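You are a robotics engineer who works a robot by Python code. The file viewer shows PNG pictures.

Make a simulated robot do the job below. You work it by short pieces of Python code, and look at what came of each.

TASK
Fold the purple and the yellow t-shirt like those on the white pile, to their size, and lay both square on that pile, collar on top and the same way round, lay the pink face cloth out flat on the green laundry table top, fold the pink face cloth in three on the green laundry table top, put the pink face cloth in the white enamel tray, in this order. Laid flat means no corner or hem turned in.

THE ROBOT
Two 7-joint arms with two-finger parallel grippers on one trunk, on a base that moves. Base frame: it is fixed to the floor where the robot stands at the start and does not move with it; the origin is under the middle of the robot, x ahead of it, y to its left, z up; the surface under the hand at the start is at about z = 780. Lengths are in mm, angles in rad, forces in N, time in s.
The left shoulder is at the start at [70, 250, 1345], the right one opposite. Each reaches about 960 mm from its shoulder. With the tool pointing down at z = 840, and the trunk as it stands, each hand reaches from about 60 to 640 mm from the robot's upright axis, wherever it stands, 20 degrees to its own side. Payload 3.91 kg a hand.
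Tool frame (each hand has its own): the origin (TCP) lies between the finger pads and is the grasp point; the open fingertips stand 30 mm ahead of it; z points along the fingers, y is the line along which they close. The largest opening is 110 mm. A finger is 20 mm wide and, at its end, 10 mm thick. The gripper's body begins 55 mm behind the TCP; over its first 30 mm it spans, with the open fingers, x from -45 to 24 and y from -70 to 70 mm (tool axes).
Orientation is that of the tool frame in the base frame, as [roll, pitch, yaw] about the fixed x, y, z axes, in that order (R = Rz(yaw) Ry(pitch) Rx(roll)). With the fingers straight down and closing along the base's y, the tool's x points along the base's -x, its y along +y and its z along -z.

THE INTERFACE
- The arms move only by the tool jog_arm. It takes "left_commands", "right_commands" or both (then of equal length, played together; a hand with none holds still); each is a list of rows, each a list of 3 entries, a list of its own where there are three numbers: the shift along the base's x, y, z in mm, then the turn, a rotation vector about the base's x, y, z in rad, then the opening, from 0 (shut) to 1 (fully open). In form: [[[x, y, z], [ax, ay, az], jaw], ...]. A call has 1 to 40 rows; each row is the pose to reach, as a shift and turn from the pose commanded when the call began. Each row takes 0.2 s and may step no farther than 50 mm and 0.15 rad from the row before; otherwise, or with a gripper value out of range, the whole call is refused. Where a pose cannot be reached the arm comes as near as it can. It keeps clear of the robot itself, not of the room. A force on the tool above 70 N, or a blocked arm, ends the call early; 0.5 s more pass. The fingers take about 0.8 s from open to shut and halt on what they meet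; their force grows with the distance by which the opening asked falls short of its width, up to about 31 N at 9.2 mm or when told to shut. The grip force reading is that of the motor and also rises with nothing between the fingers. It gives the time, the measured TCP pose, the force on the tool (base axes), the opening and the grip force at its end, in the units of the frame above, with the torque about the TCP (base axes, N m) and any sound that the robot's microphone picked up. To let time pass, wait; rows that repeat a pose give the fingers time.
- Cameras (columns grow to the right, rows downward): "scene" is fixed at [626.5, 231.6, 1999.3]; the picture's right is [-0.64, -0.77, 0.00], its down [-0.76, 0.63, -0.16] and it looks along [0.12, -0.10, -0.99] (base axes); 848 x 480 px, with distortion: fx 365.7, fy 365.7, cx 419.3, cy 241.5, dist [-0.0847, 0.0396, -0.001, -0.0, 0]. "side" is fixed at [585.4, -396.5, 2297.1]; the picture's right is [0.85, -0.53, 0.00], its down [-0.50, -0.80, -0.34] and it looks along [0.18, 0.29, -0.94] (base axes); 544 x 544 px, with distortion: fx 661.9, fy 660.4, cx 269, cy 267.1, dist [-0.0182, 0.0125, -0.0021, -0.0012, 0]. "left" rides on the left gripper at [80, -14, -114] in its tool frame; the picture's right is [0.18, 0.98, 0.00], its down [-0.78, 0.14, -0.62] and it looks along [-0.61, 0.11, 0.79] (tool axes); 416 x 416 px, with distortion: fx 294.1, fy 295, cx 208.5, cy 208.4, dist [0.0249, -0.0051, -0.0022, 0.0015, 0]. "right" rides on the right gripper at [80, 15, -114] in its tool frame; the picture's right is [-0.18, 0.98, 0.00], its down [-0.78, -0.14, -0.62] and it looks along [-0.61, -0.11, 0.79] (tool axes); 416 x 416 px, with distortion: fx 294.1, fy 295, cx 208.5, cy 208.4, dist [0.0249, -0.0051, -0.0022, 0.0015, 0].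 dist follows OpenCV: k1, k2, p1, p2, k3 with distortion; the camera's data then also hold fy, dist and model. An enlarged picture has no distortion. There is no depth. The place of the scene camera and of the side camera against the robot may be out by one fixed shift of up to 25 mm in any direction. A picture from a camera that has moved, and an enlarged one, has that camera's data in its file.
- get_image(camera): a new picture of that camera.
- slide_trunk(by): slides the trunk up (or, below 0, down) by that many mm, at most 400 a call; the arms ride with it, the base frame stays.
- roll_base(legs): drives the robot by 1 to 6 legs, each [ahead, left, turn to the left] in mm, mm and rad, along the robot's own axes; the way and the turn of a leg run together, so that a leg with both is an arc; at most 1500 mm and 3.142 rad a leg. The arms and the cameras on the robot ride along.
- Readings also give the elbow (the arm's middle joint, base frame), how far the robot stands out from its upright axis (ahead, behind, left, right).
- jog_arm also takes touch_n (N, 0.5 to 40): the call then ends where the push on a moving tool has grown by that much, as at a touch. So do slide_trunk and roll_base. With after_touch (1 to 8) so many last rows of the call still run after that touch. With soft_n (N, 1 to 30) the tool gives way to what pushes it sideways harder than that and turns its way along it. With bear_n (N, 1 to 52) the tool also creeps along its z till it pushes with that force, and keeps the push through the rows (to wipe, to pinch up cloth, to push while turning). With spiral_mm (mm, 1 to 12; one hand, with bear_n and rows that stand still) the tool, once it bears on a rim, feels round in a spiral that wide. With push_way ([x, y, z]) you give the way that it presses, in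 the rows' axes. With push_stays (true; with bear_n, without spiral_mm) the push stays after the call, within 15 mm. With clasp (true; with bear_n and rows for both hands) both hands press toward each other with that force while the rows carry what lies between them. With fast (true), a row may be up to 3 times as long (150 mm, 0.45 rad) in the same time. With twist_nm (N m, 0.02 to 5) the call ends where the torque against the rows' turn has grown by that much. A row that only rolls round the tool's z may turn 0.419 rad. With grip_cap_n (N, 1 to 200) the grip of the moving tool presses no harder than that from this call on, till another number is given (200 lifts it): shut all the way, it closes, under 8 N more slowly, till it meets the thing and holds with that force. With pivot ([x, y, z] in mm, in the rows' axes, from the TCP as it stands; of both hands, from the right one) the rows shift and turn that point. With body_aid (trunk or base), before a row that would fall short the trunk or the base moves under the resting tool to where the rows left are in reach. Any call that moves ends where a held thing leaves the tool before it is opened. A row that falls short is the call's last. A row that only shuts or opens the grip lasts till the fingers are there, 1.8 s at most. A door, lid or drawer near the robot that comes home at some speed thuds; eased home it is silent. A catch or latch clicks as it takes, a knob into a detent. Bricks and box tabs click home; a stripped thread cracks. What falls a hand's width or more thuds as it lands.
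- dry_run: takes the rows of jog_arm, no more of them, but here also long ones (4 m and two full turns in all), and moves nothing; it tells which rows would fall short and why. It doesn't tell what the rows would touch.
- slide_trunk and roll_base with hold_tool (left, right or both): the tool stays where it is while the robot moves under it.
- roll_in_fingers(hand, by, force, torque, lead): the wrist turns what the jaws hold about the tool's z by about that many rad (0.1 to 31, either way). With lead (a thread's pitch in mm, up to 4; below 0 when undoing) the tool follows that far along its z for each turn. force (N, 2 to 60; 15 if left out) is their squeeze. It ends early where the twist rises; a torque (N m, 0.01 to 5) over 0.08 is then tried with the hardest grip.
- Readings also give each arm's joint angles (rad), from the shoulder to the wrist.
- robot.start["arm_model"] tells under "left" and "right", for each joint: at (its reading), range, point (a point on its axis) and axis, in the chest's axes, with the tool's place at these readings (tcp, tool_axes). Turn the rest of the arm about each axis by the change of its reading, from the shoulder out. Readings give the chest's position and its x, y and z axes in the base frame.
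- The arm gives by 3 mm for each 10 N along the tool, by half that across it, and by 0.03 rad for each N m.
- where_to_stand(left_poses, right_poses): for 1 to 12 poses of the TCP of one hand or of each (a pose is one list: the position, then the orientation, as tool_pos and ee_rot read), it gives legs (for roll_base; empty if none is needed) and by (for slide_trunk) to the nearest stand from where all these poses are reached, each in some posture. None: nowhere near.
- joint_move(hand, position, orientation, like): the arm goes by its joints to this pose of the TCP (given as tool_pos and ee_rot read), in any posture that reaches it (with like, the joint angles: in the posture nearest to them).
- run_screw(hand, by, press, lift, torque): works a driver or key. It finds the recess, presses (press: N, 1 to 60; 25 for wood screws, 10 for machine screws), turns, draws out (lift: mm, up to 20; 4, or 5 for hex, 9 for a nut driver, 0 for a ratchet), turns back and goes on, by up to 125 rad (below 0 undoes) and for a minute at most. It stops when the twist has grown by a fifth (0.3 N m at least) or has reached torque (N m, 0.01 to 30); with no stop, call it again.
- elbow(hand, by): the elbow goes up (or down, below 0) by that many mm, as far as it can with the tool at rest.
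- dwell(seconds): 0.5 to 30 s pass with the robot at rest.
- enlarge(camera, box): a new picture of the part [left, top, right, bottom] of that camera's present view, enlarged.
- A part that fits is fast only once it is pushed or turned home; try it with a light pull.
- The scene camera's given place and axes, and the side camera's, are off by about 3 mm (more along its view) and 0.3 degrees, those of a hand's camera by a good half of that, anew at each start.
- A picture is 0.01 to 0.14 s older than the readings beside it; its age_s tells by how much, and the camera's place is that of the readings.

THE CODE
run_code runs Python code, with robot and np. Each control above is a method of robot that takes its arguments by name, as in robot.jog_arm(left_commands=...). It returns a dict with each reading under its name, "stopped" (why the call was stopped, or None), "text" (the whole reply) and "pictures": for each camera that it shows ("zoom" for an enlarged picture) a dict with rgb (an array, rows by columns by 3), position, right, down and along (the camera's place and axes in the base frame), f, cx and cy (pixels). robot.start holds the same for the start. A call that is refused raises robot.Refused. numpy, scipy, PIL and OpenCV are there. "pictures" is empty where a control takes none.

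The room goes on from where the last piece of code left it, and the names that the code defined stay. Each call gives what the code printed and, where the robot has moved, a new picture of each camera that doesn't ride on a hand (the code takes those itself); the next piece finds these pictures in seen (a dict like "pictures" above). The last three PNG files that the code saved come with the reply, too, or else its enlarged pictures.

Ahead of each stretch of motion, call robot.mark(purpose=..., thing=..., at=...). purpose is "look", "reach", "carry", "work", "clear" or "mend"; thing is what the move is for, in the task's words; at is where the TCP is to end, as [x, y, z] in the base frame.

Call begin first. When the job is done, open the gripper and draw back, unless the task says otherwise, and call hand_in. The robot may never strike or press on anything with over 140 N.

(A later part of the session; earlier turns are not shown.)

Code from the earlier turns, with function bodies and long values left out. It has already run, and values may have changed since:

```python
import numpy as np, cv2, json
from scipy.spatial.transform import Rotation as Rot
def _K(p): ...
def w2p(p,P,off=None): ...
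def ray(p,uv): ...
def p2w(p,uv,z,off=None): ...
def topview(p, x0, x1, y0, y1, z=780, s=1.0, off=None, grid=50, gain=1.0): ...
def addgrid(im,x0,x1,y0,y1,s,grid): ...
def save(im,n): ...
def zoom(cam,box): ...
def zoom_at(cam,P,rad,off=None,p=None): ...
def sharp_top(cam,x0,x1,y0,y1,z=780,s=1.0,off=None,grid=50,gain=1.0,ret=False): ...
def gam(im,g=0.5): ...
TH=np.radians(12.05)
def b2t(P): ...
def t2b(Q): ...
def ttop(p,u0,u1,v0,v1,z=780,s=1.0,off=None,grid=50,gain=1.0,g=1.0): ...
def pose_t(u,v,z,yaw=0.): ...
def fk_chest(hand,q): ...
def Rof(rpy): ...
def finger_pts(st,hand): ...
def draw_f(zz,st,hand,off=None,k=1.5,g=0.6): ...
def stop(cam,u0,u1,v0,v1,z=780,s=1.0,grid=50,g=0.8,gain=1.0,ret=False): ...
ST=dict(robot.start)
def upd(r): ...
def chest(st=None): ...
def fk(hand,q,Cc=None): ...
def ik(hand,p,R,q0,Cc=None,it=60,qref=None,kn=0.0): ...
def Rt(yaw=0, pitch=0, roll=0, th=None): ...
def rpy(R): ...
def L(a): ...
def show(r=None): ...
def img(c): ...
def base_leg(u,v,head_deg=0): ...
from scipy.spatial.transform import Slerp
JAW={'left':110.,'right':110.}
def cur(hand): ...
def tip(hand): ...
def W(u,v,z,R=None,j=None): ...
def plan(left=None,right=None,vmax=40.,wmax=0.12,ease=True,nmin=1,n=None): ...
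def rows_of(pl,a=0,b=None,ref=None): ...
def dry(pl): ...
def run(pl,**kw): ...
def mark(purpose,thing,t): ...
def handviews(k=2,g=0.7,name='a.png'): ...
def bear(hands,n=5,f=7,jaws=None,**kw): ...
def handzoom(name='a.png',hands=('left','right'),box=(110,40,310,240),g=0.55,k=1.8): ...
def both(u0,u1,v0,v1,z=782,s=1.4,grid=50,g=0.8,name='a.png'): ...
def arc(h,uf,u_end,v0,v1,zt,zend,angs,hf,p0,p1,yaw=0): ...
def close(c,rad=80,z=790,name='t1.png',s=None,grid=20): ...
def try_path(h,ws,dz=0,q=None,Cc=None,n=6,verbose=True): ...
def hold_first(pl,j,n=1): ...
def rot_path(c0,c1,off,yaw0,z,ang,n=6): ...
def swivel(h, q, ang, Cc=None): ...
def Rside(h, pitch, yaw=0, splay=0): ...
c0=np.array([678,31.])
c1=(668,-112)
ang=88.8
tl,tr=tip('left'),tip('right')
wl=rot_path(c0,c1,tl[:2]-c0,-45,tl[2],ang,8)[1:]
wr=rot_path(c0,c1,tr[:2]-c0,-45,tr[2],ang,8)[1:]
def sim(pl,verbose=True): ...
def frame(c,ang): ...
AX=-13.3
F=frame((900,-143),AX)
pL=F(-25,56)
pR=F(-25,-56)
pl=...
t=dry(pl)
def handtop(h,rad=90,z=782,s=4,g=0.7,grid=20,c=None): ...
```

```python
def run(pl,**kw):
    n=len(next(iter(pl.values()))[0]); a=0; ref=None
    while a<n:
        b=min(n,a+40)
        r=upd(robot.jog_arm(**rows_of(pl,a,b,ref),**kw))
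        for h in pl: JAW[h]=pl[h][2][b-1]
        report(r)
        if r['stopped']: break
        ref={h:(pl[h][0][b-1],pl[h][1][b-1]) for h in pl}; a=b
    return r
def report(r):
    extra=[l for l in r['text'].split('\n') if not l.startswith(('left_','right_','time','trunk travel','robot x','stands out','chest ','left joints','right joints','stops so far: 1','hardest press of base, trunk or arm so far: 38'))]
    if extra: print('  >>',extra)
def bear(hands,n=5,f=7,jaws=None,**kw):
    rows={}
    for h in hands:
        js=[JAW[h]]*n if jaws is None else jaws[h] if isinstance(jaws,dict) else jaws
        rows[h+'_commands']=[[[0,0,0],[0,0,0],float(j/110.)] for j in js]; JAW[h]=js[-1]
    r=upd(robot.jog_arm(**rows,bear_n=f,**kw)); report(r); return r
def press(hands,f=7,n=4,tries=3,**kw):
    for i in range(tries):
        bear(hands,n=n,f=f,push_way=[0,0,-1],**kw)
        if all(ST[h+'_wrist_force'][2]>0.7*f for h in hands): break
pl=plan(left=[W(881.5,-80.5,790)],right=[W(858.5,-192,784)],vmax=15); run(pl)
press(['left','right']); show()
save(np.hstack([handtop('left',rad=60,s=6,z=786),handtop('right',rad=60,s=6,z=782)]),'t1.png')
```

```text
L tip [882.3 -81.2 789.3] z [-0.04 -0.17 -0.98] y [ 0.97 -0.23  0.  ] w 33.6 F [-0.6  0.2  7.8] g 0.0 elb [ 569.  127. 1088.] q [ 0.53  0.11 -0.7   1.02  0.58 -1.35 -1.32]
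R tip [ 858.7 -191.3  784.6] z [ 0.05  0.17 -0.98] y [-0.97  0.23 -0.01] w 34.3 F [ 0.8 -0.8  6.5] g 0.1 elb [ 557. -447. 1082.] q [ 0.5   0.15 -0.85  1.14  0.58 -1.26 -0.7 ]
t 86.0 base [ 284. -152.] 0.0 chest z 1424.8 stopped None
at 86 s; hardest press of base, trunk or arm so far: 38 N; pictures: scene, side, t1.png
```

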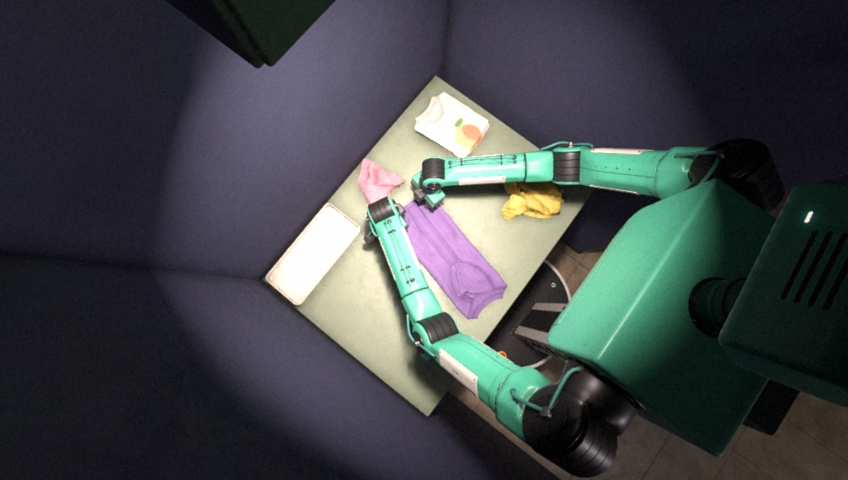

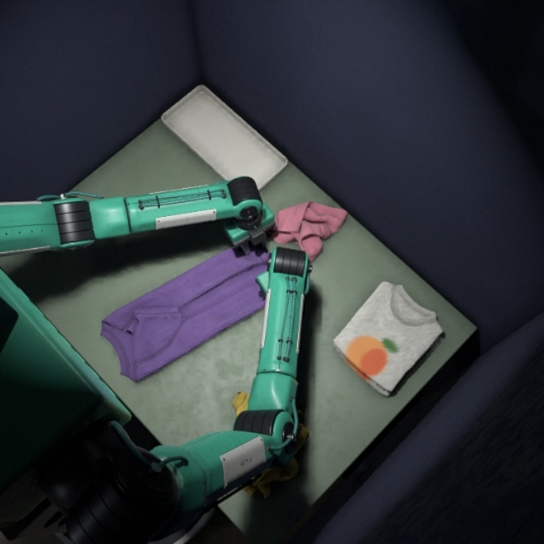

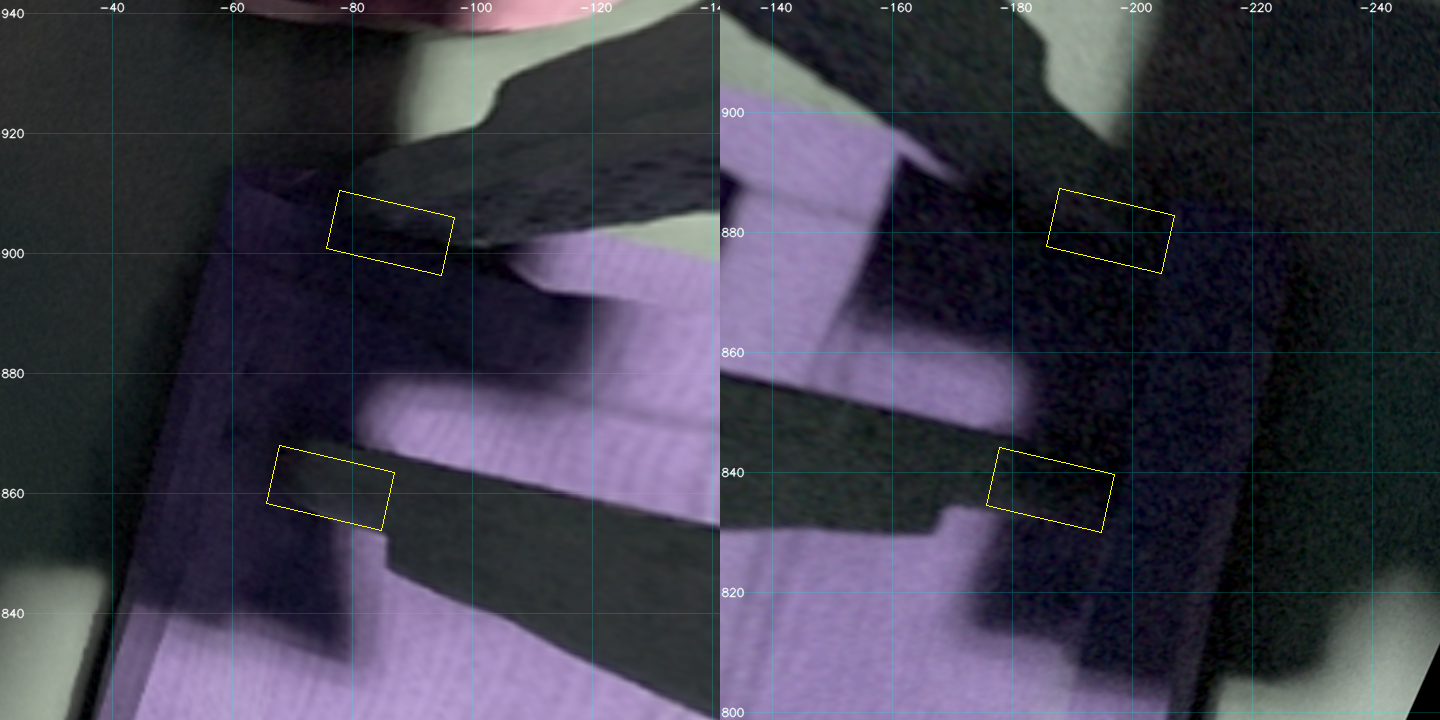

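```python
mark('work','purple t-shirt',[882,-81,815])
r=bear(['left','right'],jaws=[24,14,0],push_way=[0,0,-1]); show()
handzoom(name='t2.png',box=(100,20,316,236),g=0.45); both(400,950,-400,150,s=1.3,name='t1.png')
```

```text
L tip [881.7 -80.7 789.1] z [-0.03 -0.17 -0.99] y [ 0.97 -0.23  0.  ] w 7.1 F [-0.6  0.1  7.1] g 5.3 elb [ 568.  128. 1088.] q [ 0.53  0.11 -0.7   1.02  0.58 -1.35 -1.32]
R tip [ 858.6 -191.   784.3] z [ 0.04  0.17 -0.98] y [-0.97  0.22 -0.  ] w 4.8 F [-0.2  0.1  6.9] g 3.7 elb [ 558. -447. 1082.] q [ 0.5   0.15 -0.85  1.13  0.58 -1.26 -0.7 ]
t 92.0 base [ 284. -152.] 0.0 chest z 1424.7 stopped None
at 92 s; hardest press of base, trunk or arm so far: 38 N; pictures: scene, side, t2.png, t1.png
```

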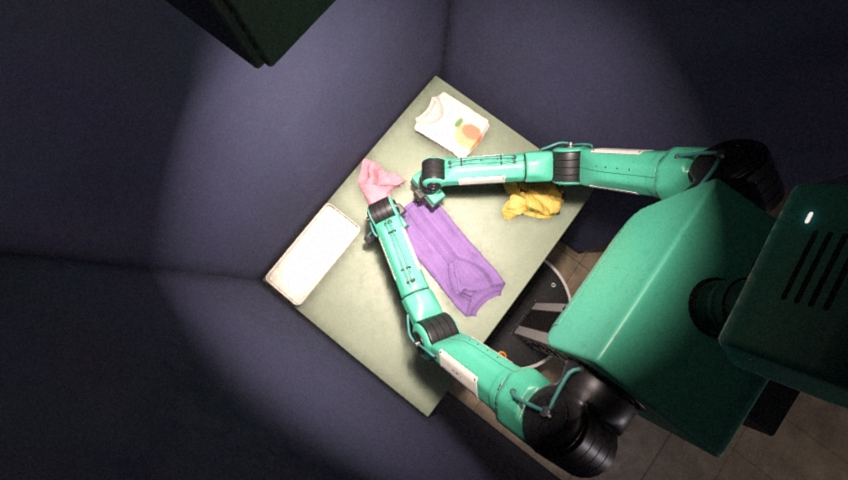

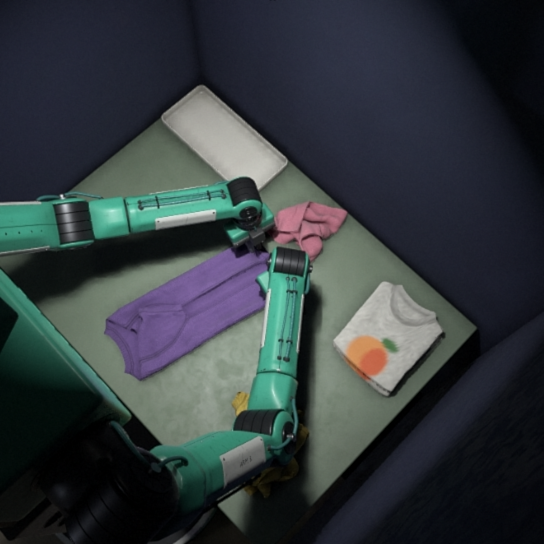

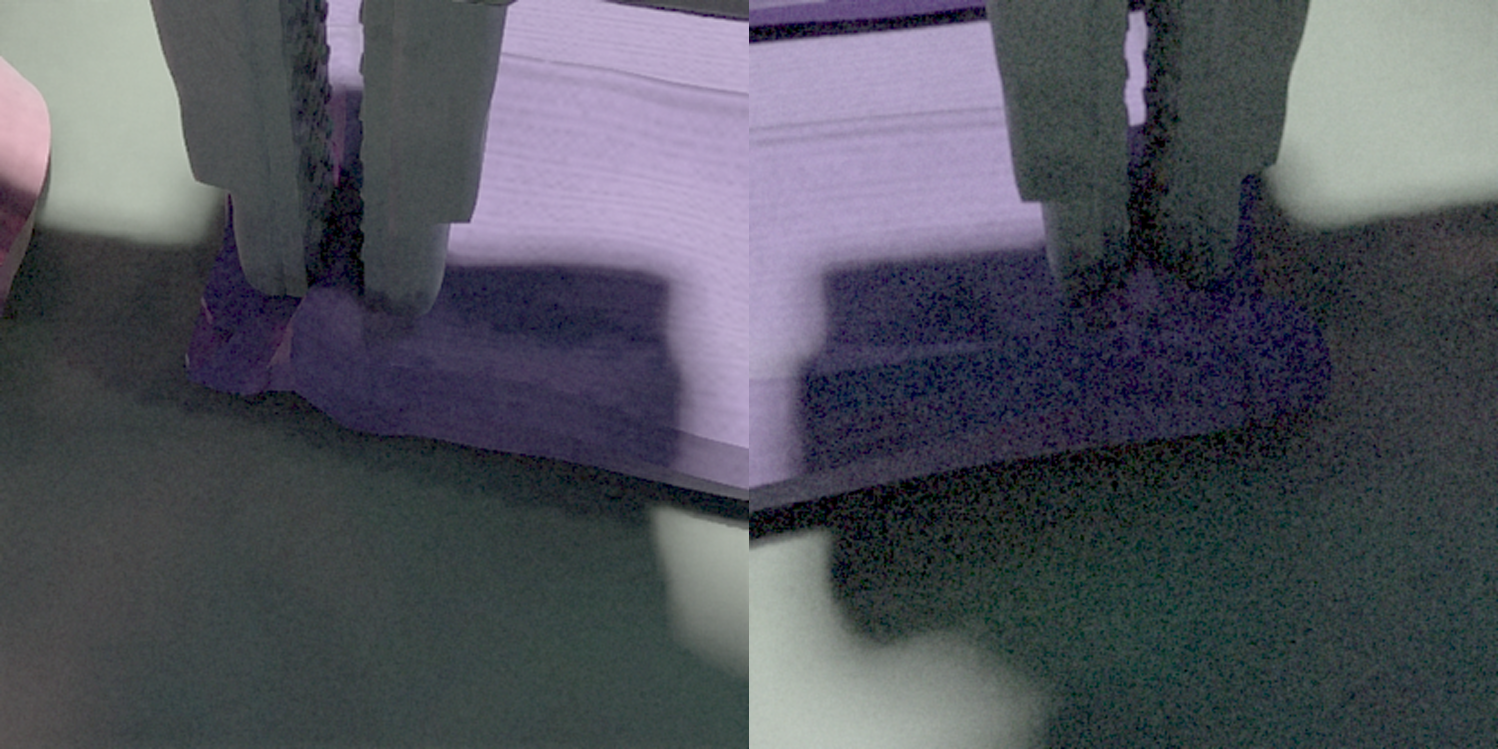

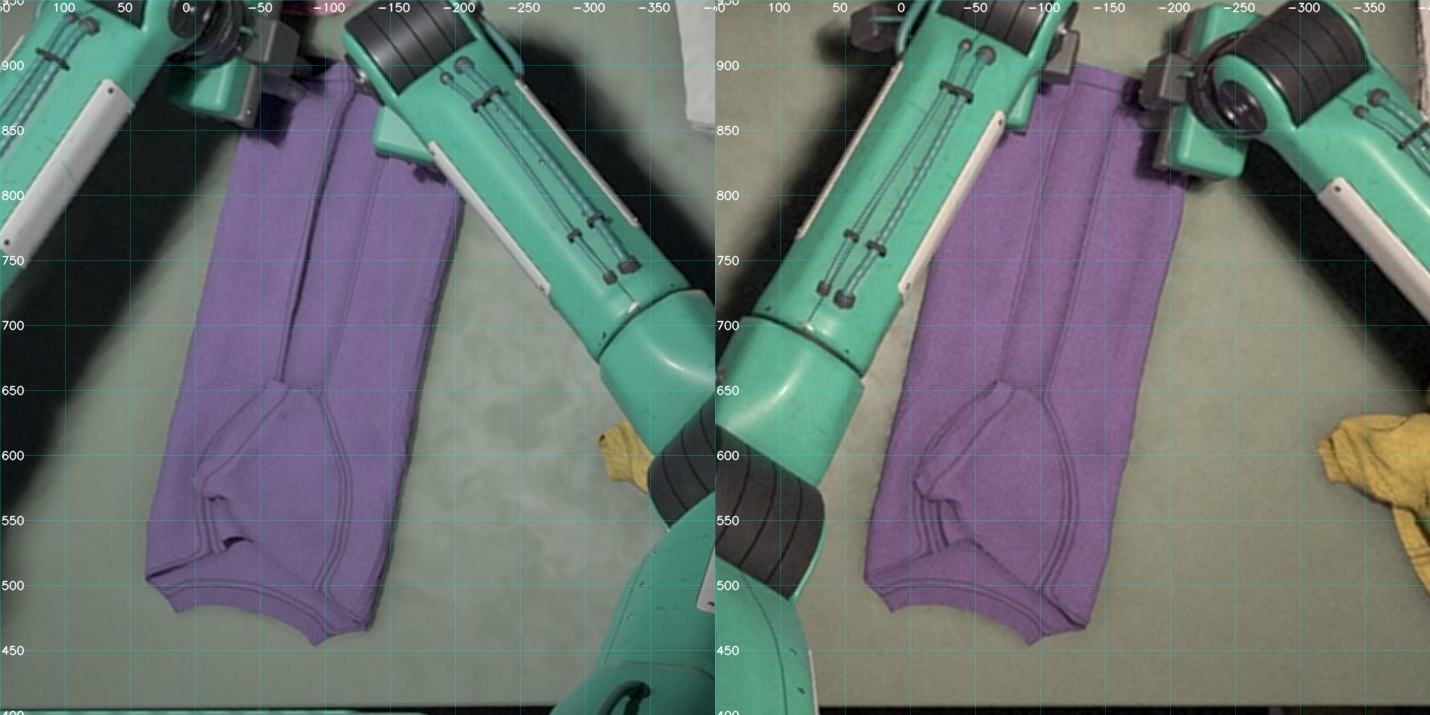

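```python
def body_pts(h):
    s=-14 if h=='left' else 15
    B=[[x,y,z] for x in (-45,24) for y in (-70,70) for z in (-55,-85)]
    B+=[[80+x,s+y,-114+z] for x in (-16,16) for y in (-16,16) for z in (-16,16)]
    B+=[[55*np.cos(a),55*np.sin(a),z] for a in np.arange(0,6.28,0.5) for z in (-135,-240)]
    return np.array(B,float)
def clear(pl):
    for h,(tcp,rr,jj) in pl.items():
        P=b2t(tcp[:,None]+np.einsum('nij,kj->nki',rr,body_pts(h)))
        print('  body',h,'zmin',P[...,2].min().round(),'u max',P[...,0].max().round(),'v',P[...,1].min().round(),P[...,1].max().round())
AX=-13.5; F=frame((466,-40),AX)
def half_path(h,F,AX,t,s0,sf,s1,z0,z1,H,angs,p0,p1,splay=10):
    out=[]
    for a in angs:
        f=a/180.; r=(s0-sf) if a<90 else (sf-s1)
        out.append(W(*F(sf+r*np.cos(np.radians(a)),t),z0+H*np.sin(np.radians(a))+(z1-z0)*f,Rside(h,p0+(p1-p0)*min(1,f*1.15),AX,splay)))
    return out
def sF(h,c,AX):
    a=np.array([np.cos(np.radians(AX)),np.sin(np.radians(AX))]); n=np.array([-a[1],a[0]]); d=tip(h)[:2]-np.array(c); return d@a,d@n
sl,tl=sF('left',(466,-40),AX); sr,tr=sF('right',(466,-40),AX); print(sl,tl,sr,tr)
angs=[15,35,60,90,120,145,165,176]
wl=half_path('left',F,AX,tl,sl,232,75,789,815,150,angs,0,45); wr=half_path('right',F,AX,tr,sr,232,75,784,810,150,angs,0,45)
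pl=plan(left=wl,right=wr,vmax=30); sim(pl); clear(pl); t=dry(pl)
```

```text
413.72091136808336 57.51472144924194 417.02890037260227 -55.121121779904236
 sim left n 21 err [0.02 0.  ] elbow v 134.0 333.0 z 1063.0 wrist u< 882.0 v -42.0 72.0 q2min 0.12 q4min 1.07 |q6| 0.44 1.47 qend [-0.63  0.56 -0.56  2.   -0.41 -0.44 -0.79]
 sim right n 21 err [0.01 0.  ] elbow v -501.0 -451.0 z 1032.0 wrist u< 842.0 v -227.0 -112.0 q2min 0.16 q4min 1.18 |q6| 1.27 1.64 qend [ 0.    0.24 -1.55  1.71 -0.8  -1.48  0.22]
  arms min axis distance 150.0
  body left zmin 832.0 u max 957.0 v -125.0 145.0
  body right zmin 827.0 u max 931.0 v -310.0 -56.0
 dry: every row is in reach
at 92 s; hardest press of base, trunk or arm so far: 38 N; pictures: scene, side
```

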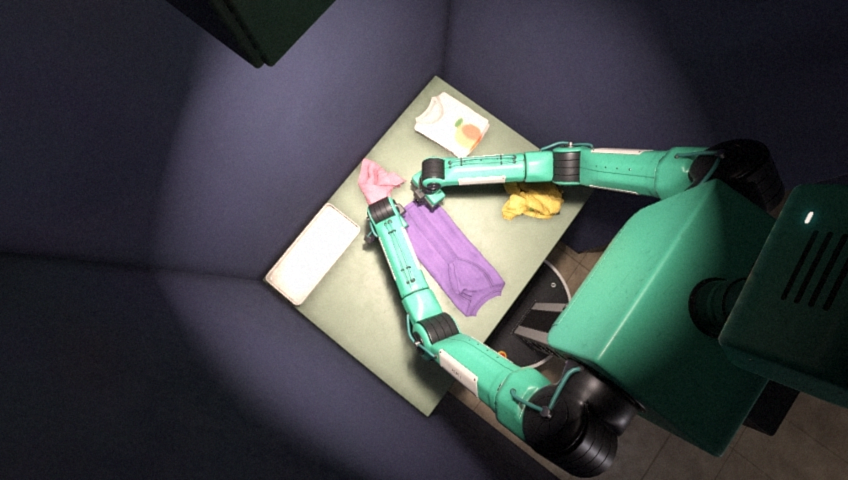

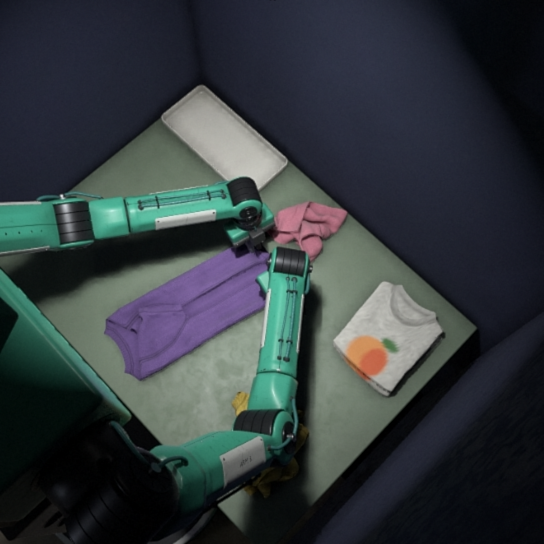

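```python
def sim_from(pl,h,q):
    old=ST[h+'_joint angles']; ST[h+'_joint angles']=list(q)
    try: r=sim({h:pl[h]})
    finally: ST[h+'_joint angles']=old
    return r
ql=np.array(ST['left_joint angles']); z0=fk('left',ql)[2][3][2]
for a in (-10,-15,-20,-25):
    q=swivel('left',ql,a); print(a,'dz',(fk('left',q)[2][3][2]-z0).round(1),q.round(2)); sim_from(pl,'left',q)
```

```text
-10 dz -10.0 [ 0.48  0.04 -0.54  1.03  0.44 -1.39 -1.4 ]
 sim left n 21 err [0.01 0.  ] elbow v 108.0 284.0 z 1042.0 wrist u< 882.0 v -42.0 72.0 q2min 0.05 q4min 1.07 |q6| 0.4 1.54 qend [-0.7   0.44 -0.43  2.   -0.19 -0.4  -1.12]
-15 dz -13.5 [ 0.46  0.01 -0.46  1.03  0.38 -1.41 -1.44]
 sim left n 21 err [0.01 0.  ] elbow v 95.0 257.0 z 1034.0 wrist u< 882.0 v -42.0 72.0 q2min 0.02 q4min 1.07 |q6| 0.39 1.57 qend [-0.73  0.39 -0.38  2.   -0.09 -0.39 -1.27]
-20 dz -16.1 [ 0.44 -0.03 -0.39  1.03  0.31 -1.42 -1.48]
 sim left n 21 err [0.01 0.  ] elbow v 80.0 231.0 z 1029.0 wrist u< 882.0 v -42.0 72.0 q2min -0.02 q4min 1.07 |q6| 0.39 1.59 qend [-0.75  0.34 -0.34  2.    0.02 -0.39 -1.42]
-25 dz -17.6 [ 0.43 -0.07 -0.31  1.03  0.24 -1.44 -1.52]
 sim left n 21 err [0.01 0.  ] elbow v 66.0 208.0 z 1025.0 wrist u< 882.0 v -42.0 72.0 q2min -0.06 q4min 1.07 |q6| 0.39 1.61 qend [-0.77  0.29 -0.3   2.    0.12 -0.39 -1.56]
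at 92 s; hardest press of base, trunk or arm so far: 38 N; pictures: none, as the robot has not moved
```

```python
mark('work','purple t-shirt',[*F(55,57),835])
r=upd(robot.elbow(hand='left',by=-14)); report(r); show()
pl=plan(left=wl,right=wr,vmax=30); res=sim(pl); t=dry(pl)
if res['left'][0][:,3,1].max()<285 and 'every' in t:
    run(pl); show()
    handzoom(name='t2.png',box=(0,0,416,300),g=0.55); both(400,800,-250,150,s=1.8,name='t1.png')
```

```text
L tip [882.2 -80.5 789.3] z [-0.04 -0.17 -0.99] y [ 0.97 -0.23  0.  ] w 6.9 F [-0.7  0.2  6. ] g 5.0 elb [ 555.  104. 1078.] q [ 0.48  0.04 -0.53  1.02  0.44 -1.39 -1.4 ]
R tip [ 858.5 -191.   784.3] z [ 0.04  0.17 -0.98] y [-0.97  0.22 -0.  ] w 4.8 F [0.3 0.8 6.7] g 3.2 elb [ 558. -446. 1082.] q [ 0.5   0.15 -0.85  1.13  0.58 -1.26 -0.7 ]
t 92.7 base [ 284. -152.] 0.0 chest z 1424.8 stopped None
 sim left n 21 err [0.01 0.  ] elbow v 107.0 281.0 z 1041.0 wrist u< 883.0 v -43.0 71.0 q2min 0.05 q4min 1.07 |q6| 0.4 1.54 qend [-0.7   0.44 -0.43  2.   -0.19 -0.4  -1.12]
 sim right n 21 err [0.01 0.  ] elbow v -501.0 -451.0 z 1032.0 wrist u< 842.0 v -228.0 -112.0 q2min 0.16 q4min 1.17 |q6| 1.27 1.64 qend [ 0.01  0.24 -1.55  1.71 -0.8  -1.48  0.22]
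  arms min axis distance 149.0
 dry: every row is in reach
L tip [552.8  -1.8 822.3] z [ 0.63 -0.33 -0.7 ] y [ 0.69 -0.17  0.7 ] w 3.5 F [-0.3 -0.   0.1] g 30.9 elb [ 134.  258. 1133.] q [-0.7   0.44 -0.43  1.99 -0.16 -0.4  -1.15]
R tip [ 526.7 -111.   816.7] z [ 0.71  0.01 -0.7 ] y [-0.69  0.17 -0.7 ] w 2.8 F [0.2 0.2 0.5] g 31.4 elb [ 355. -479. 1032.] q [-0.    0.24 -1.53  1.7  -0.79 -1.46  0.22]
t 98.1 base [ 284. -152.] 0.0 chest z 1425.1 stopped None
at 98 s; hardest press of base, trunk or arm so far: 38 N; pictures: scene, side, t2.png, t1.png
```

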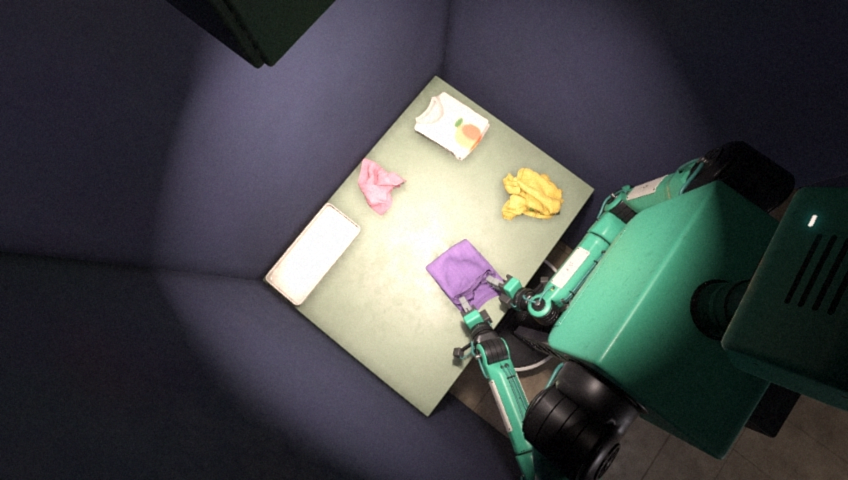

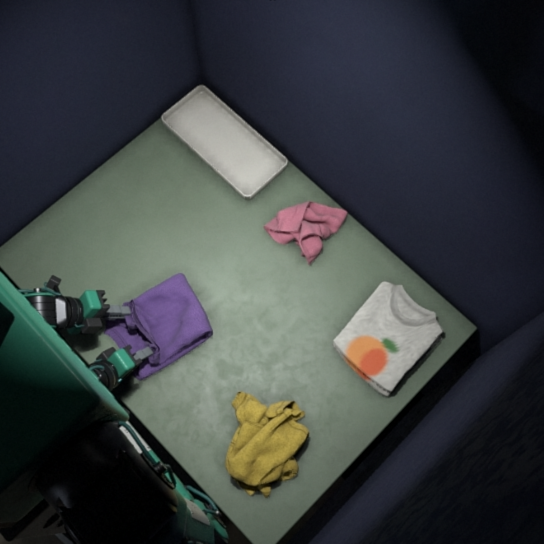

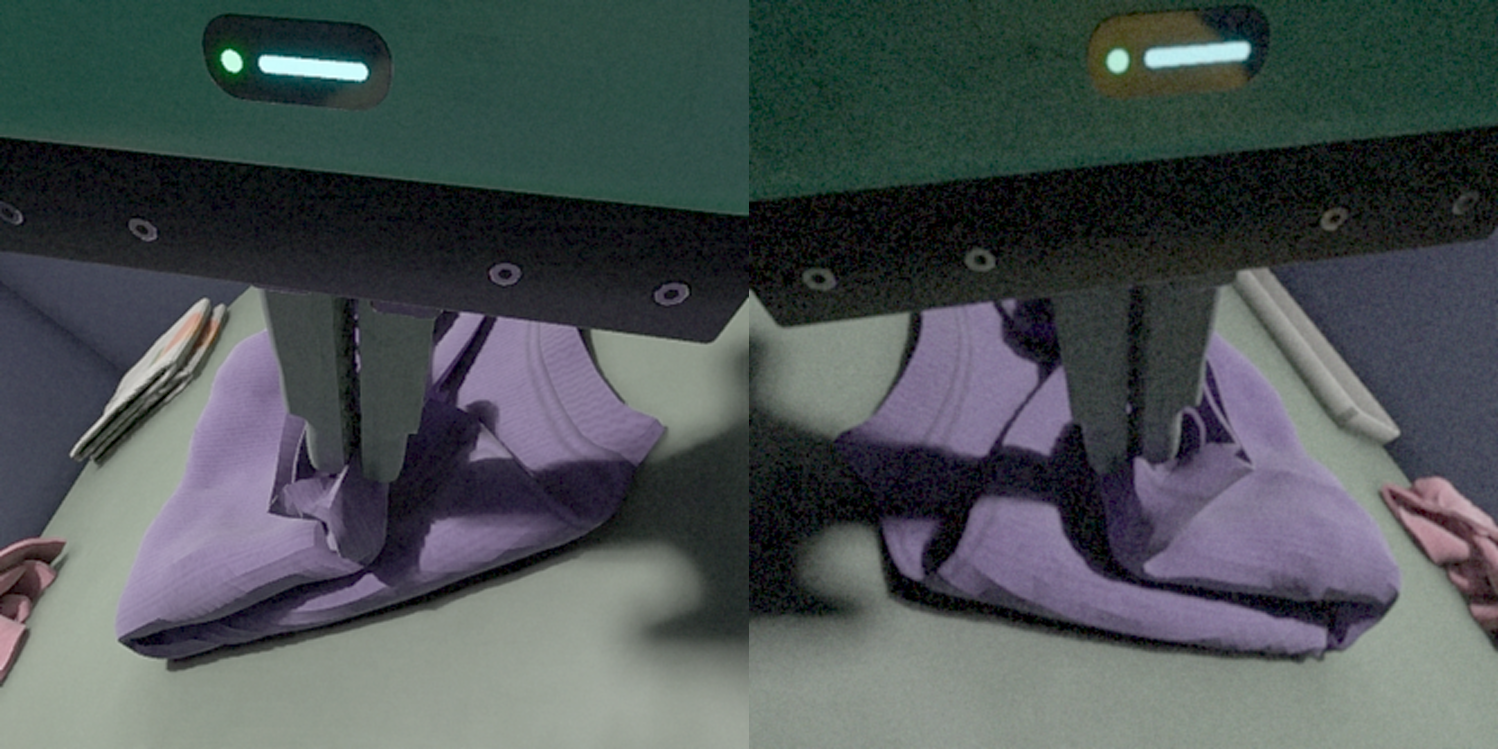

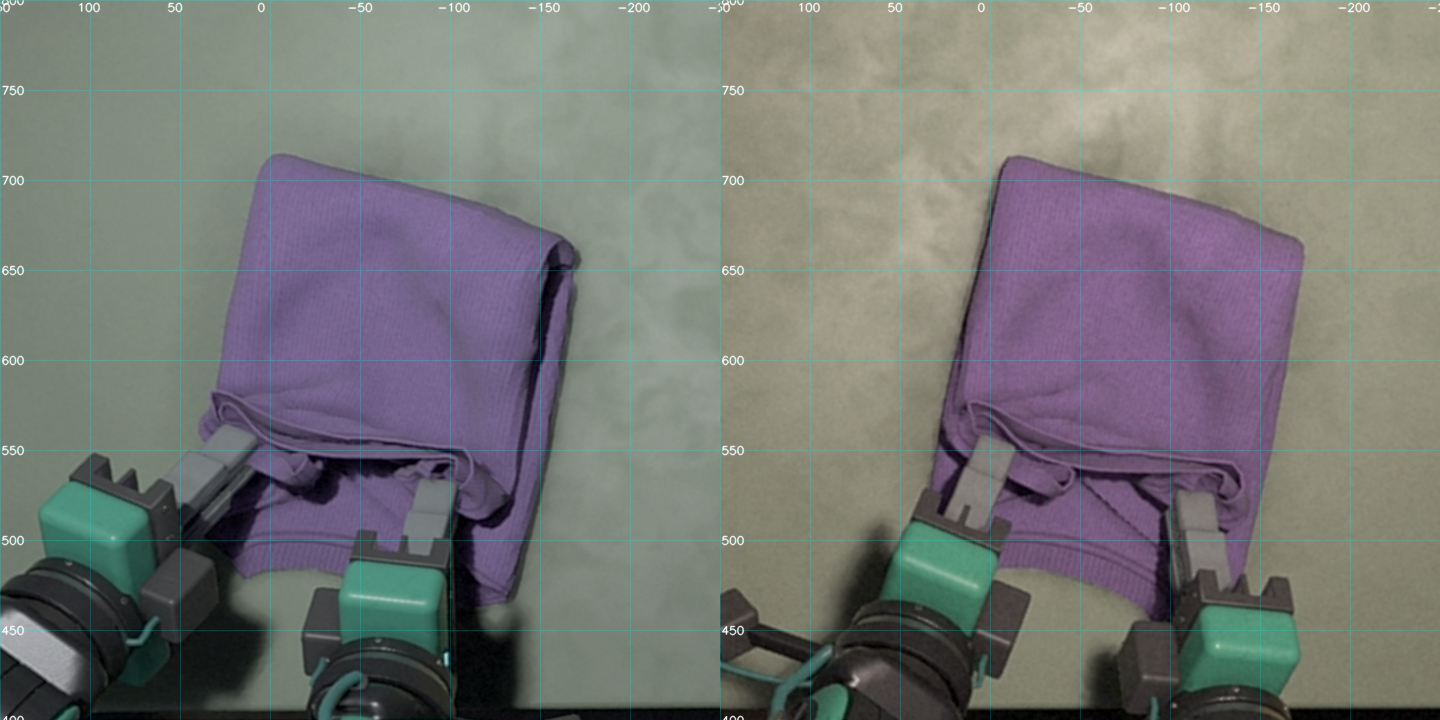

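```python
sl,tl=sF('left',(466,-40),AX); sr,tr=sF('right',(466,-40),AX); print(sl,tl,sr,tr)
mark('clear','purple t-shirt',[*F(30,57),880])
pl=plan(left=[W(*F(71,tl),818,Rside('left',40,AX,10),0)],right=[W(*F(76,tr),813,Rside('right',40,AX,10),0)],n=1); p1=pl
wl=[W(*F(74,tl),821,Rside('left',32,AX,10),24),W(*F(80,tl),816,Rside('left',12,AX,10),48),W(*F(50,tl),811,Rside('left',5,AX,10)),W(*F(8,tl),810,Rside('left',3,AX,10)),W(*F(8,tl),852,Rside('left',0,AX,10),55)]
wr=[W(*F(79,tr),816,Rside('right',32,AX,10),24),W(*F(84,tr),811,Rside('right',12,AX,10),48),W(*F(52,tr),806,Rside('right',5,AX,10)),W(*F(8,tr),805,Rside('right',3,AX,10)),W(*F(8,tr),848,Rside('right',0,AX,10),55)]
pl=plan(left=[W(*F(70,tl),819,Rside('left',41,AX,10),0)]+wl,right=[W(*F(77,tr),814,Rside('right',41,AX,10),0)]+wr,vmax=22); res=sim(pl); clear(pl); t=dry(pl)
```

```text
75.49892103221396 57.398017176884835 75.59825260572704 -54.88797815319083
 sim left n 13 err [0.01 0.  ] elbow v 262.0 289.0 z 1084.0 wrist u< 519.0 v 44.0 71.0 q2min 0.44 q4min 2.0 |q6| 0.45 1.45 qend [-0.46  0.53 -0.54  2.2   0.31 -1.45 -1.11]
 sim right n 13 err [0.01 0.  ] elbow v -496.0 -479.0 z 1033.0 wrist u< 479.0 v -140.0 -114.0 q2min 0.24 q4min 1.71 |q6| 1.4 1.53 qend [-0.01  0.27 -1.29  1.97  0.07 -1.53 -0.02]
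  arms min axis distance 149.0
  body left zmin 831.0 u max 615.0 v -43.0 146.0
  body right zmin 826.0 u max 588.0 v -225.0 -49.0
 dry: every row is in reach
at 98 s; hardest press of base, trunk or arm so far: 38 N; pictures: scene, side
```

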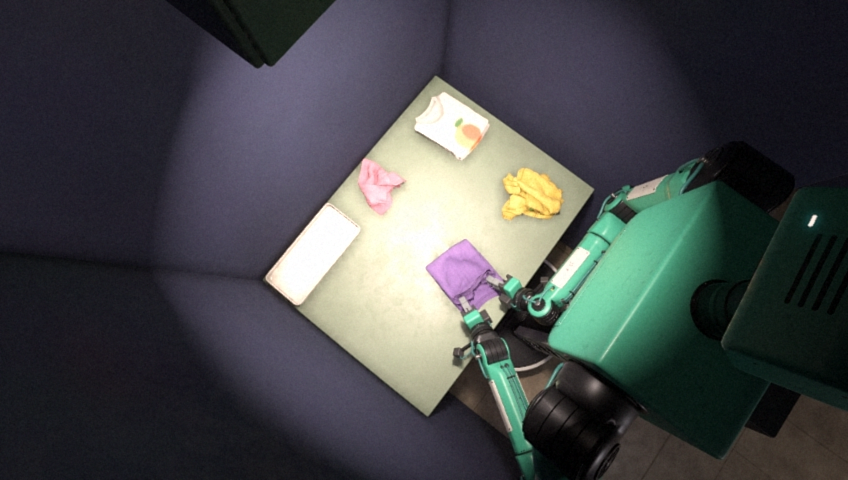

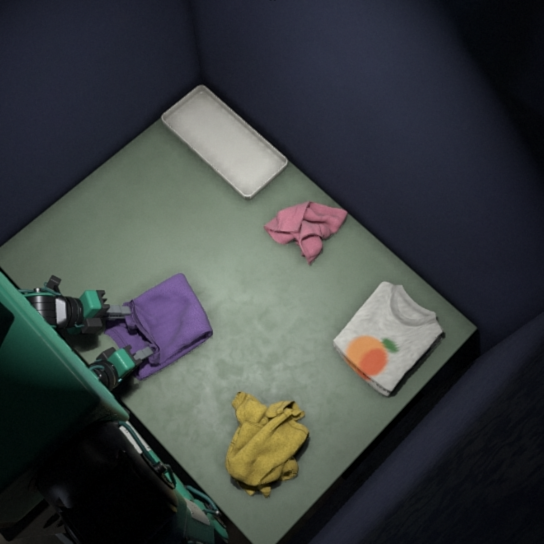

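```python
pl=plan(left=[W(*F(70,tl),819,Rside('left',41,AX,10),0)]+wl[:2],right=[W(*F(77,tr),814,Rside('right',41,AX,10),0)]+wr[:2],vmax=20,wmax=0.09)
run(pl); show()
handzoom(name='t2.png',box=(0,0,416,300),g=0.55); both(400,800,-250,150,s=1.8,name='t1.png')
```

```text
L tip [557.6  -3.3 815.8] z [ 0.17 -0.22 -0.96] y [ 0.95 -0.22  0.22] w 47.8 F [-0.2 -0.2  0. ] g 0.1 elb [ 228.  265. 1084.] q [-0.4   0.46 -0.53  2.05  0.22 -1.2  -1.18]
R tip [ 535.3 -112.8  811. ] z [ 0.24  0.12 -0.96] y [-0.95  0.23 -0.21] w 48.1 F [-0.1  0.2  0.3] g 0.1 elb [ 383. -497. 1037.] q [ 0.06  0.28 -1.3   1.85 -0.08 -1.41 -0.02]
t 100.4 base [ 284. -152.] 0.0 chest z 1424.7 stopped None
at 100 s; hardest press of base, trunk or arm so far: 38 N; pictures: scene, side, t2.png, t1.png
```

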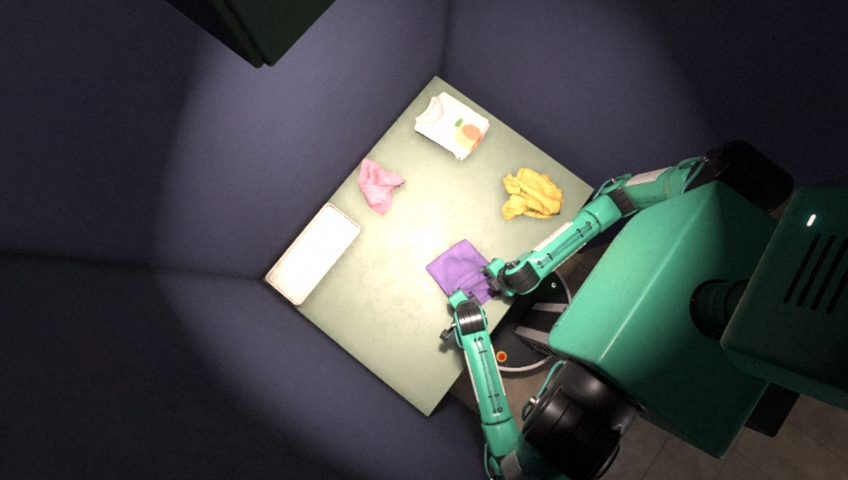

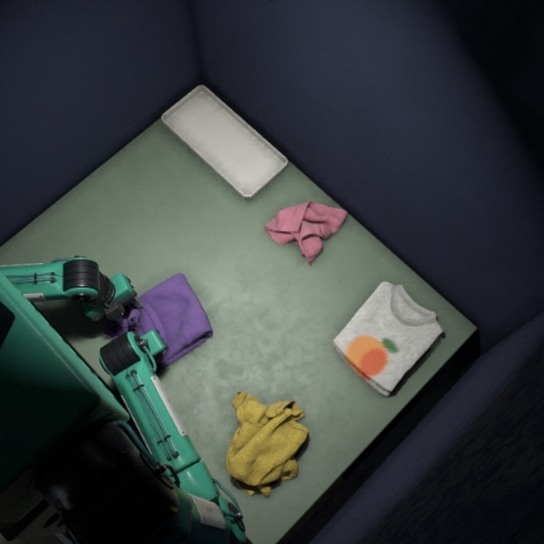

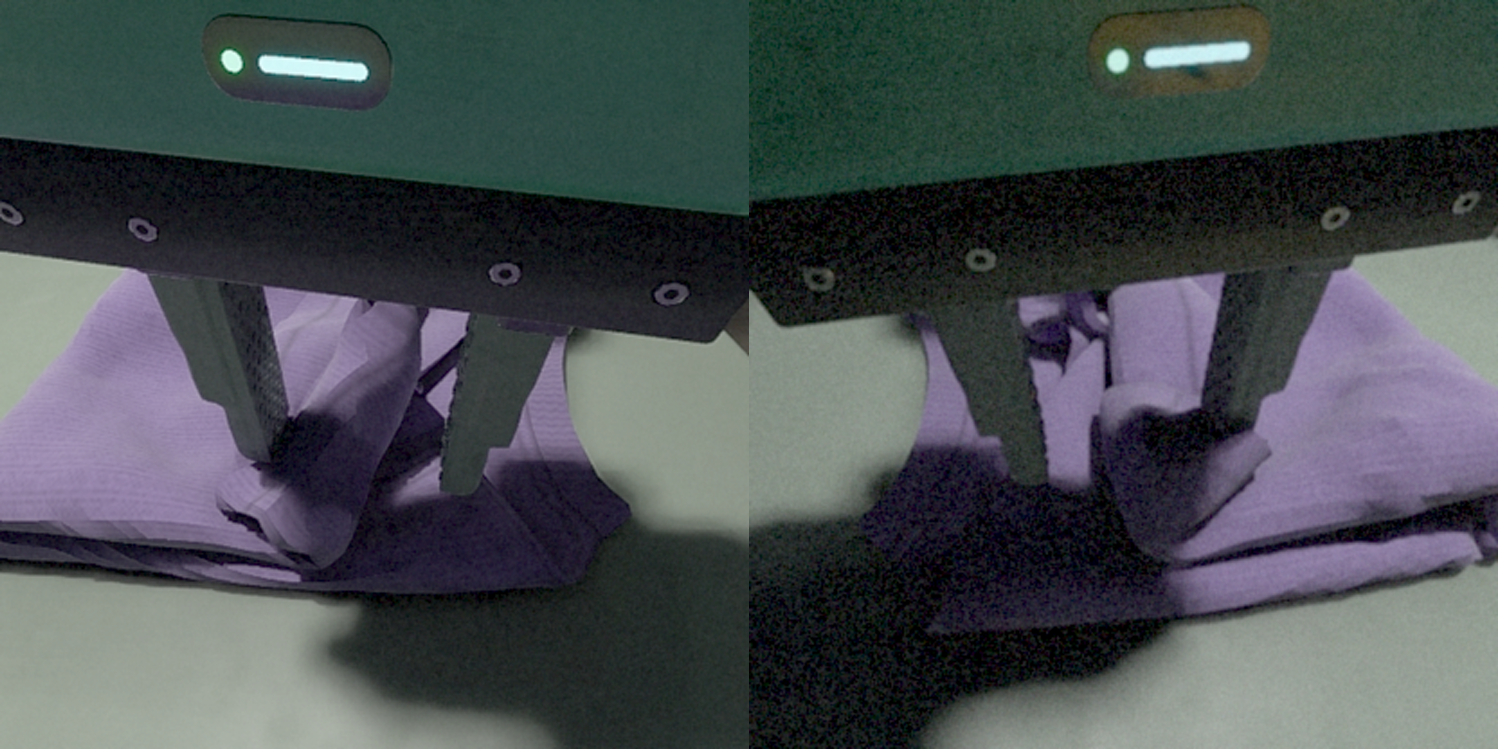

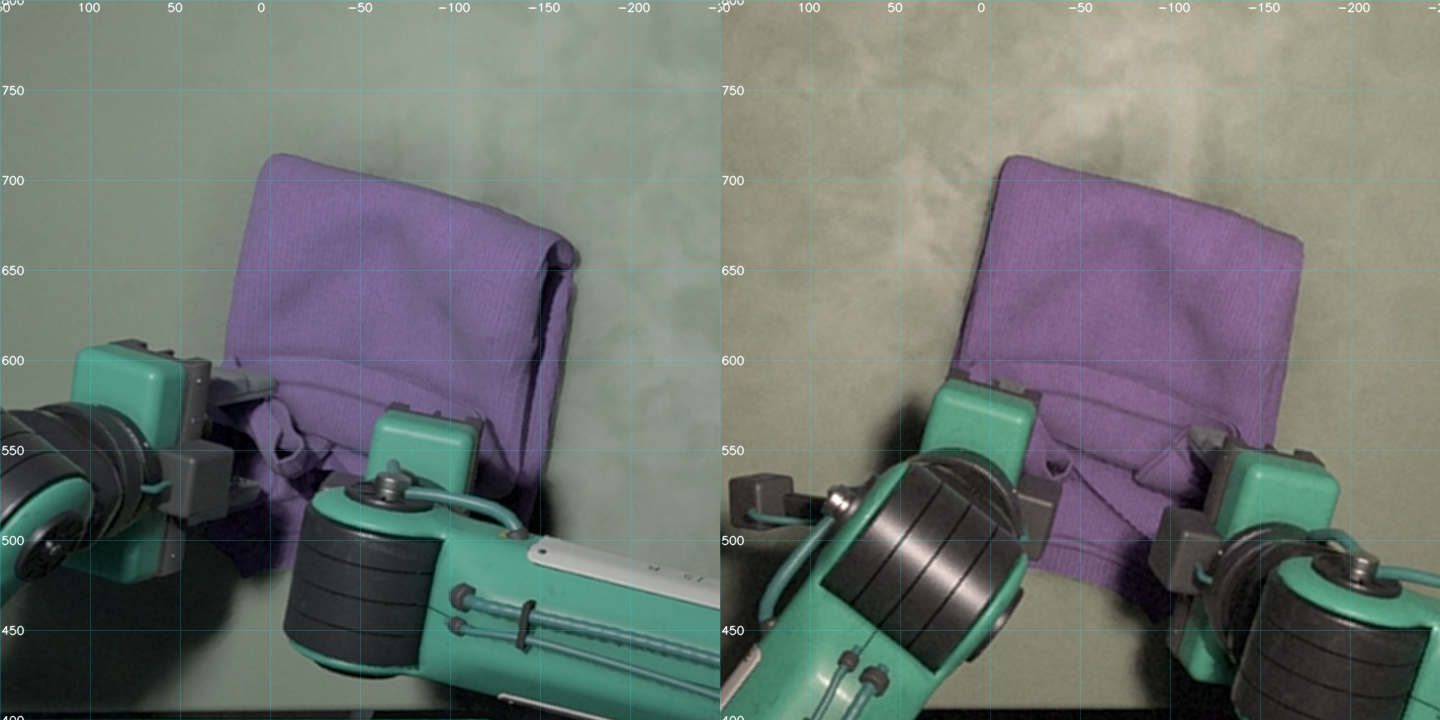

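```python
def chest_at(u,v,head,z):
    C=Rot.from_euler('z',TH+np.radians(head)).as_matrix()@Rot.from_euler('y',0.004).as_matrix()
    c=t2b([u,v,z])+C@np.array([4.,3.,0]); return C,c
print(chest(),chest_at(284,-152,0,1425))
def seq(h,ws,q,Cc,n=5,verbose=False):
    p0,R0_,_,_=fk(h,q,Cc); E=[];Q=[];er=0
    for (t,R,j) in ws:
        p1=t2b(t)-30*R[:,2]; sl=Slerp([0,1],Rot.from_matrix([R0_,R]))
        for a in np.linspace(0,1,n+1)[1:]:
            q,e1,e2,pts=ik(h,p0+(p1-p0)*a,sl(a).as_matrix(),q,Cc,it=25); E.append(b2t(pts));Q.append(q); er=max(er,e1,e2*300)
        p0,R0_=p1,R
        if verbose: print('   ',h[0],t.round(),'elb',E[-1][3].round(),'wr',E[-1][5].round(),q.round(2))
    E=np.array(E);Q=np.array(Q)
    print(h,'err',round(er,1),'elb v',E[:,3,1].min().round(),E[:,3,1].max().round(),'elb z',E[:,3,2].min().round(),'q2min',Q[:,1].min().round(2),'q4',Q[:,3].min().round(2),Q[:,3].max().round(2),'|q6|',np.abs(Q[:,5]).min().round(2),np.abs(Q[:,5]).max().round(2))
    return q
SP={'left':22,'right':-3}; TT={'left':52,'right':-52}
AX2=-15.5; F2=frame((691,-92),AX2); AP=3.3; FP=frame((843,-470),AP)
def carry_ws(h):
    t=TT[h]; sp=SP[h]
    return [W(*F2(-15,t),790,Rside(h,-12,AX2,sp)),W(*F2(-120,t),960,Rside(h,0,AX2,sp)),W(*F2(-170,t),1080,Rside(h,10,AX2,sp))],[W(*FP(215,t),1070,Rside(h,35,AP,sp)),W(*FP(110,t),940,Rside(h,42,AP,sp)),W(*FP(10,t),840,Rside(h,48,AP,sp))]
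for (bu,bv,hd,cz) in ((284,-152,0,1425),(340,-180,-8,1425),(340,-150,-12,1425)):
    Cc=chest_at(bu,bv,hd,cz); print('base',bu,bv,hd,cz)
    for h,sw in (('left',0),('right',-25),('right',-40)):
        q=swivel(h,np.array(ST[h+'_joint angles']),sw) if sw else np.array(ST[h+'_joint angles'])
        a,b=carry_ws(h); print(' sw',sw,end=' '); q=seq(h,a,q,Cc); print('       ',end=''); seq(h,b,q,Cc)
```

```text
(array([[ 9.777e-01, -2.099e-01,  6.000e-04],
       [ 2.099e-01,  9.777e-01,  8.000e-04],
       [-8.000e-04, -7.000e-04,  1.000e+00]]), array([ 311.6,  -89.2, 1424.7])) (array([[ 9.77957967e-01, -2.08765206e-01,  3.91185273e-03],
       [ 2.08763536e-01,  9.77965791e-01,  8.35058599e-04],
       [-3.99998933e-03,  0.00000000e+00,  9.99992000e-01]]), array([ 312.7601323 ,  -85.59253013, 1424.98400004]))
base 284 -152 0 1425
 sw 0 left err 58.2 elb v 192.0 299.0 elb z 1042.0 q2min 0.25 q4 1.48 2.49 |q6| 1.3 1.84
       left err 32.8 elb v -62.0 221.0 elb z 1045.0 q2min -0.38 q4 0.61 2.31 |q6| 0.69 1.85
 sw -25 right err 31.7 elb v -426.0 -234.0 elb z 1025.0 q2min -0.38 q4 1.42 2.25 |q6| 1.43 1.99
       right err 0.0 elb v -412.0 -239.0 elb z 1025.0 q2min -0.38 q4 1.39 2.31 |q6| 0.75 1.95
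 sw -40 right err 19.5 elb v -373.0 -234.0 elb z 1031.0 q2min -0.38 q4 1.42 2.25 |q6| 1.39 1.99
       right err 0.0 elb v -412.0 -239.0 elb z 1025.0 q2min -0.38 q4 1.39 2.31 |q6| 0.75 1.95
base 340 -180 -8 1425
 sw 0 left err 155.7 elb v 224.0 369.0 elb z 1059.0 q2min 0.44 q4 1.71 2.49 |q6| 1.27 1.53
       left err 0.0 elb v -58.0 319.0 elb z 1041.0 q2min -0.18 q4 1.22 2.48 |q6| 0.8 1.72
 sw -25 right err 16.1 elb v -444.0 -241.0 elb z 1026.0 q2min -0.38 q4 1.41 2.17 |q6| 1.44 1.99
       right err 0.5 elb v -424.0 -255.0 elb z 1026.0 q2min -0.38 q4 1.5 2.27 |q6| 0.73 1.99
 sw -40 right err 2.2 elb v -387.0 -241.0 elb z 1036.0 q2min -0.38 q4 1.41 2.17 |q6| 1.39 1.99
       right err 0.5 elb v -424.0 -255.0 elb z 1026.0 q2min -0.38 q4 1.5 2.27 |q6| 0.73 1.99
base 340 -150 -12 1425
 sw 0 left err 179.1 elb v 243.0 399.0 elb z 1058.0 q2min 0.42 q4 1.74 2.49 |q6| 1.26 1.51
       left err 0.0 elb v -53.0 332.0 elb z 1042.0 q2min -0.18 q4 1.18 2.49 |q6| 0.81 1.76
 sw -25 right err 18.9 elb v -413.0 -211.0 elb z 1025.0 q2min -0.35 q4 1.42 2.23 |q6| 1.44 1.99
       right err 0.2 elb v -408.0 -221.0 elb z 1025.0 q2min -0.38 q4 1.41 2.3 |q6| 0.75 1.98
 sw -40 right err 3.3 elb v -353.0 -211.0 elb z 1035.0 q2min -0.35 q4 1.42 2.23 |q6| 1.39 1.99
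       right err 0.2 elb v -408.0 -221.0 elb z 1025.0 q2min -0.38 q4 1.41 2.3 |q6| 0.75 1.98
at 100 s; hardest press of base, trunk or arm so far: 38 N; pictures: none, as the robot has not moved
```

```python
def carry_ws(h):
    t=TT[h]; sp=SP[h]
    return [W(*F2(-15,t),790,Rside(h,-12,AX2,sp)),W(*F2(-45,t),930,Rside(h,5,AX2,sp)),W(*F2(-30,t),1070,Rside(h,30,AX2,sp))],[W(*FP(215,t),1070,Rside(h,35,AP,sp)),W(*FP(110,t),940,Rside(h,42,AP,sp)),W(*FP(10,t),840,Rside(h,48,AP,sp))]
Cc0=chest()
Q1={}
for h,sw in (('left',0),('left',-10),('right',0),('right',-8)):
    q=swivel(h,np.array(ST[h+'_joint angles']),sw) if sw else np.array(ST[h+'_joint angles'])
    a,b=carry_ws(h); print(' sw',sw,end=' '); Q1[h,sw]=seq(h,a,q,Cc0,verbose=False)
for (bu,bv,hd,cz) in ((350,-190,-10,1425),(360,-170,-15,1425),(380,-210,-5,1425)):
    Cc=chest_at(bu,bv,hd,cz); print('base',bu,bv,hd,cz)
    for h,sw,sw2 in (('left',0,0),('right',0,0),('right',0,-15),('right',0,-30)):
        q=Q1[h,sw]; q=swivel(h,q,sw2) if sw2 else q
        a,b=carry_ws(h); print('  ',sw,sw2,end=' '); seq(h,b,q,Cc)
```

```text
sw 0 left err 0.0 elb v 191.0 265.0 elb z 1042.0 q2min 0.26 q4 1.48 2.43 |q6| 1.3 1.64
 sw -10 left err 0.0 elb v 156.0 211.0 elb z 1031.0 q2min 0.16 q4 1.48 2.43 |q6| 1.35 1.73
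 sw 0 right err 17.3 elb v -489.0 -422.0 elb z 1038.0 q2min 0.1 q4 1.41 2.16 |q6| 1.45 1.99
 sw -8 right err 35.8 elb v -474.0 -420.0 elb z 1032.0 q2min 0.08 q4 1.41 2.16 |q6| 1.45 1.99
base 350 -190 -10 1425
   0 0 left err 0.0 elb v -83.0 147.0 elb z 1035.0 q2min -0.2 q4 1.29 2.27 |q6| 0.75 1.55
   0 0 right err 0.0 elb v -756.0 -605.0 elb z 1220.0 q2min 0.29 q4 1.51 2.14 |q6| 0.77 1.77
   0 -15 right err 0.0 elb v -756.0 -605.0 elb z 1220.0 q2min 0.29 q4 1.51 2.14 |q6| 0.77 1.77
   0 -30 right err 0.0 elb v -756.0 -605.0 elb z 1220.0 q2min 0.29 q4 1.51 2.14 |q6| 0.77 1.77
base 360 -170 -15 1425
   0 0 left err 0.0 elb v -74.0 155.0 elb z 1034.0 q2min -0.16 q4 1.31 2.28 |q6| 0.79 1.55
   0 0 right err 0.0 elb v -741.0 -609.0 elb z 1212.0 q2min 0.27 q4 1.45 2.13 |q6| 0.7 1.76
   0 -15 right err 0.0 elb v -741.0 -609.0 elb z 1212.0 q2min 0.27 q4 1.45 2.13 |q6| 0.7 1.76
   0 -30 right err 0.0 elb v -741.0 -609.0 elb z 1212.0 q2min 0.27 q4 1.45 2.13 |q6| 0.7 1.76
base 380 -210 -5 1425
   0 0 left err 0.0 elb v -88.0 139.0 elb z 1033.0 q2min -0.24 q4 1.34 2.29 |q6| 0.74 1.55
   0 0 right err 0.0 elb v -779.0 -596.0 elb z 1233.0 q2min 0.31 q4 1.7 2.18 |q6| 0.86 1.79
   0 -15 right err 0.0 elb v -779.0 -596.0 elb z 1233.0 q2min 0.31 q4 1.7 2.18 |q6| 0.86 1.79
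   0 -30 right err 0.0 elb v -779.0 -596.0 elb z 1233.0 q2min 0.31 q4 1.7 2.18 |q6| 0.86 1.79
at 100 s; hardest press of base, trunk or arm so far: 38 N; pictures: none, as the robot has not moved
```

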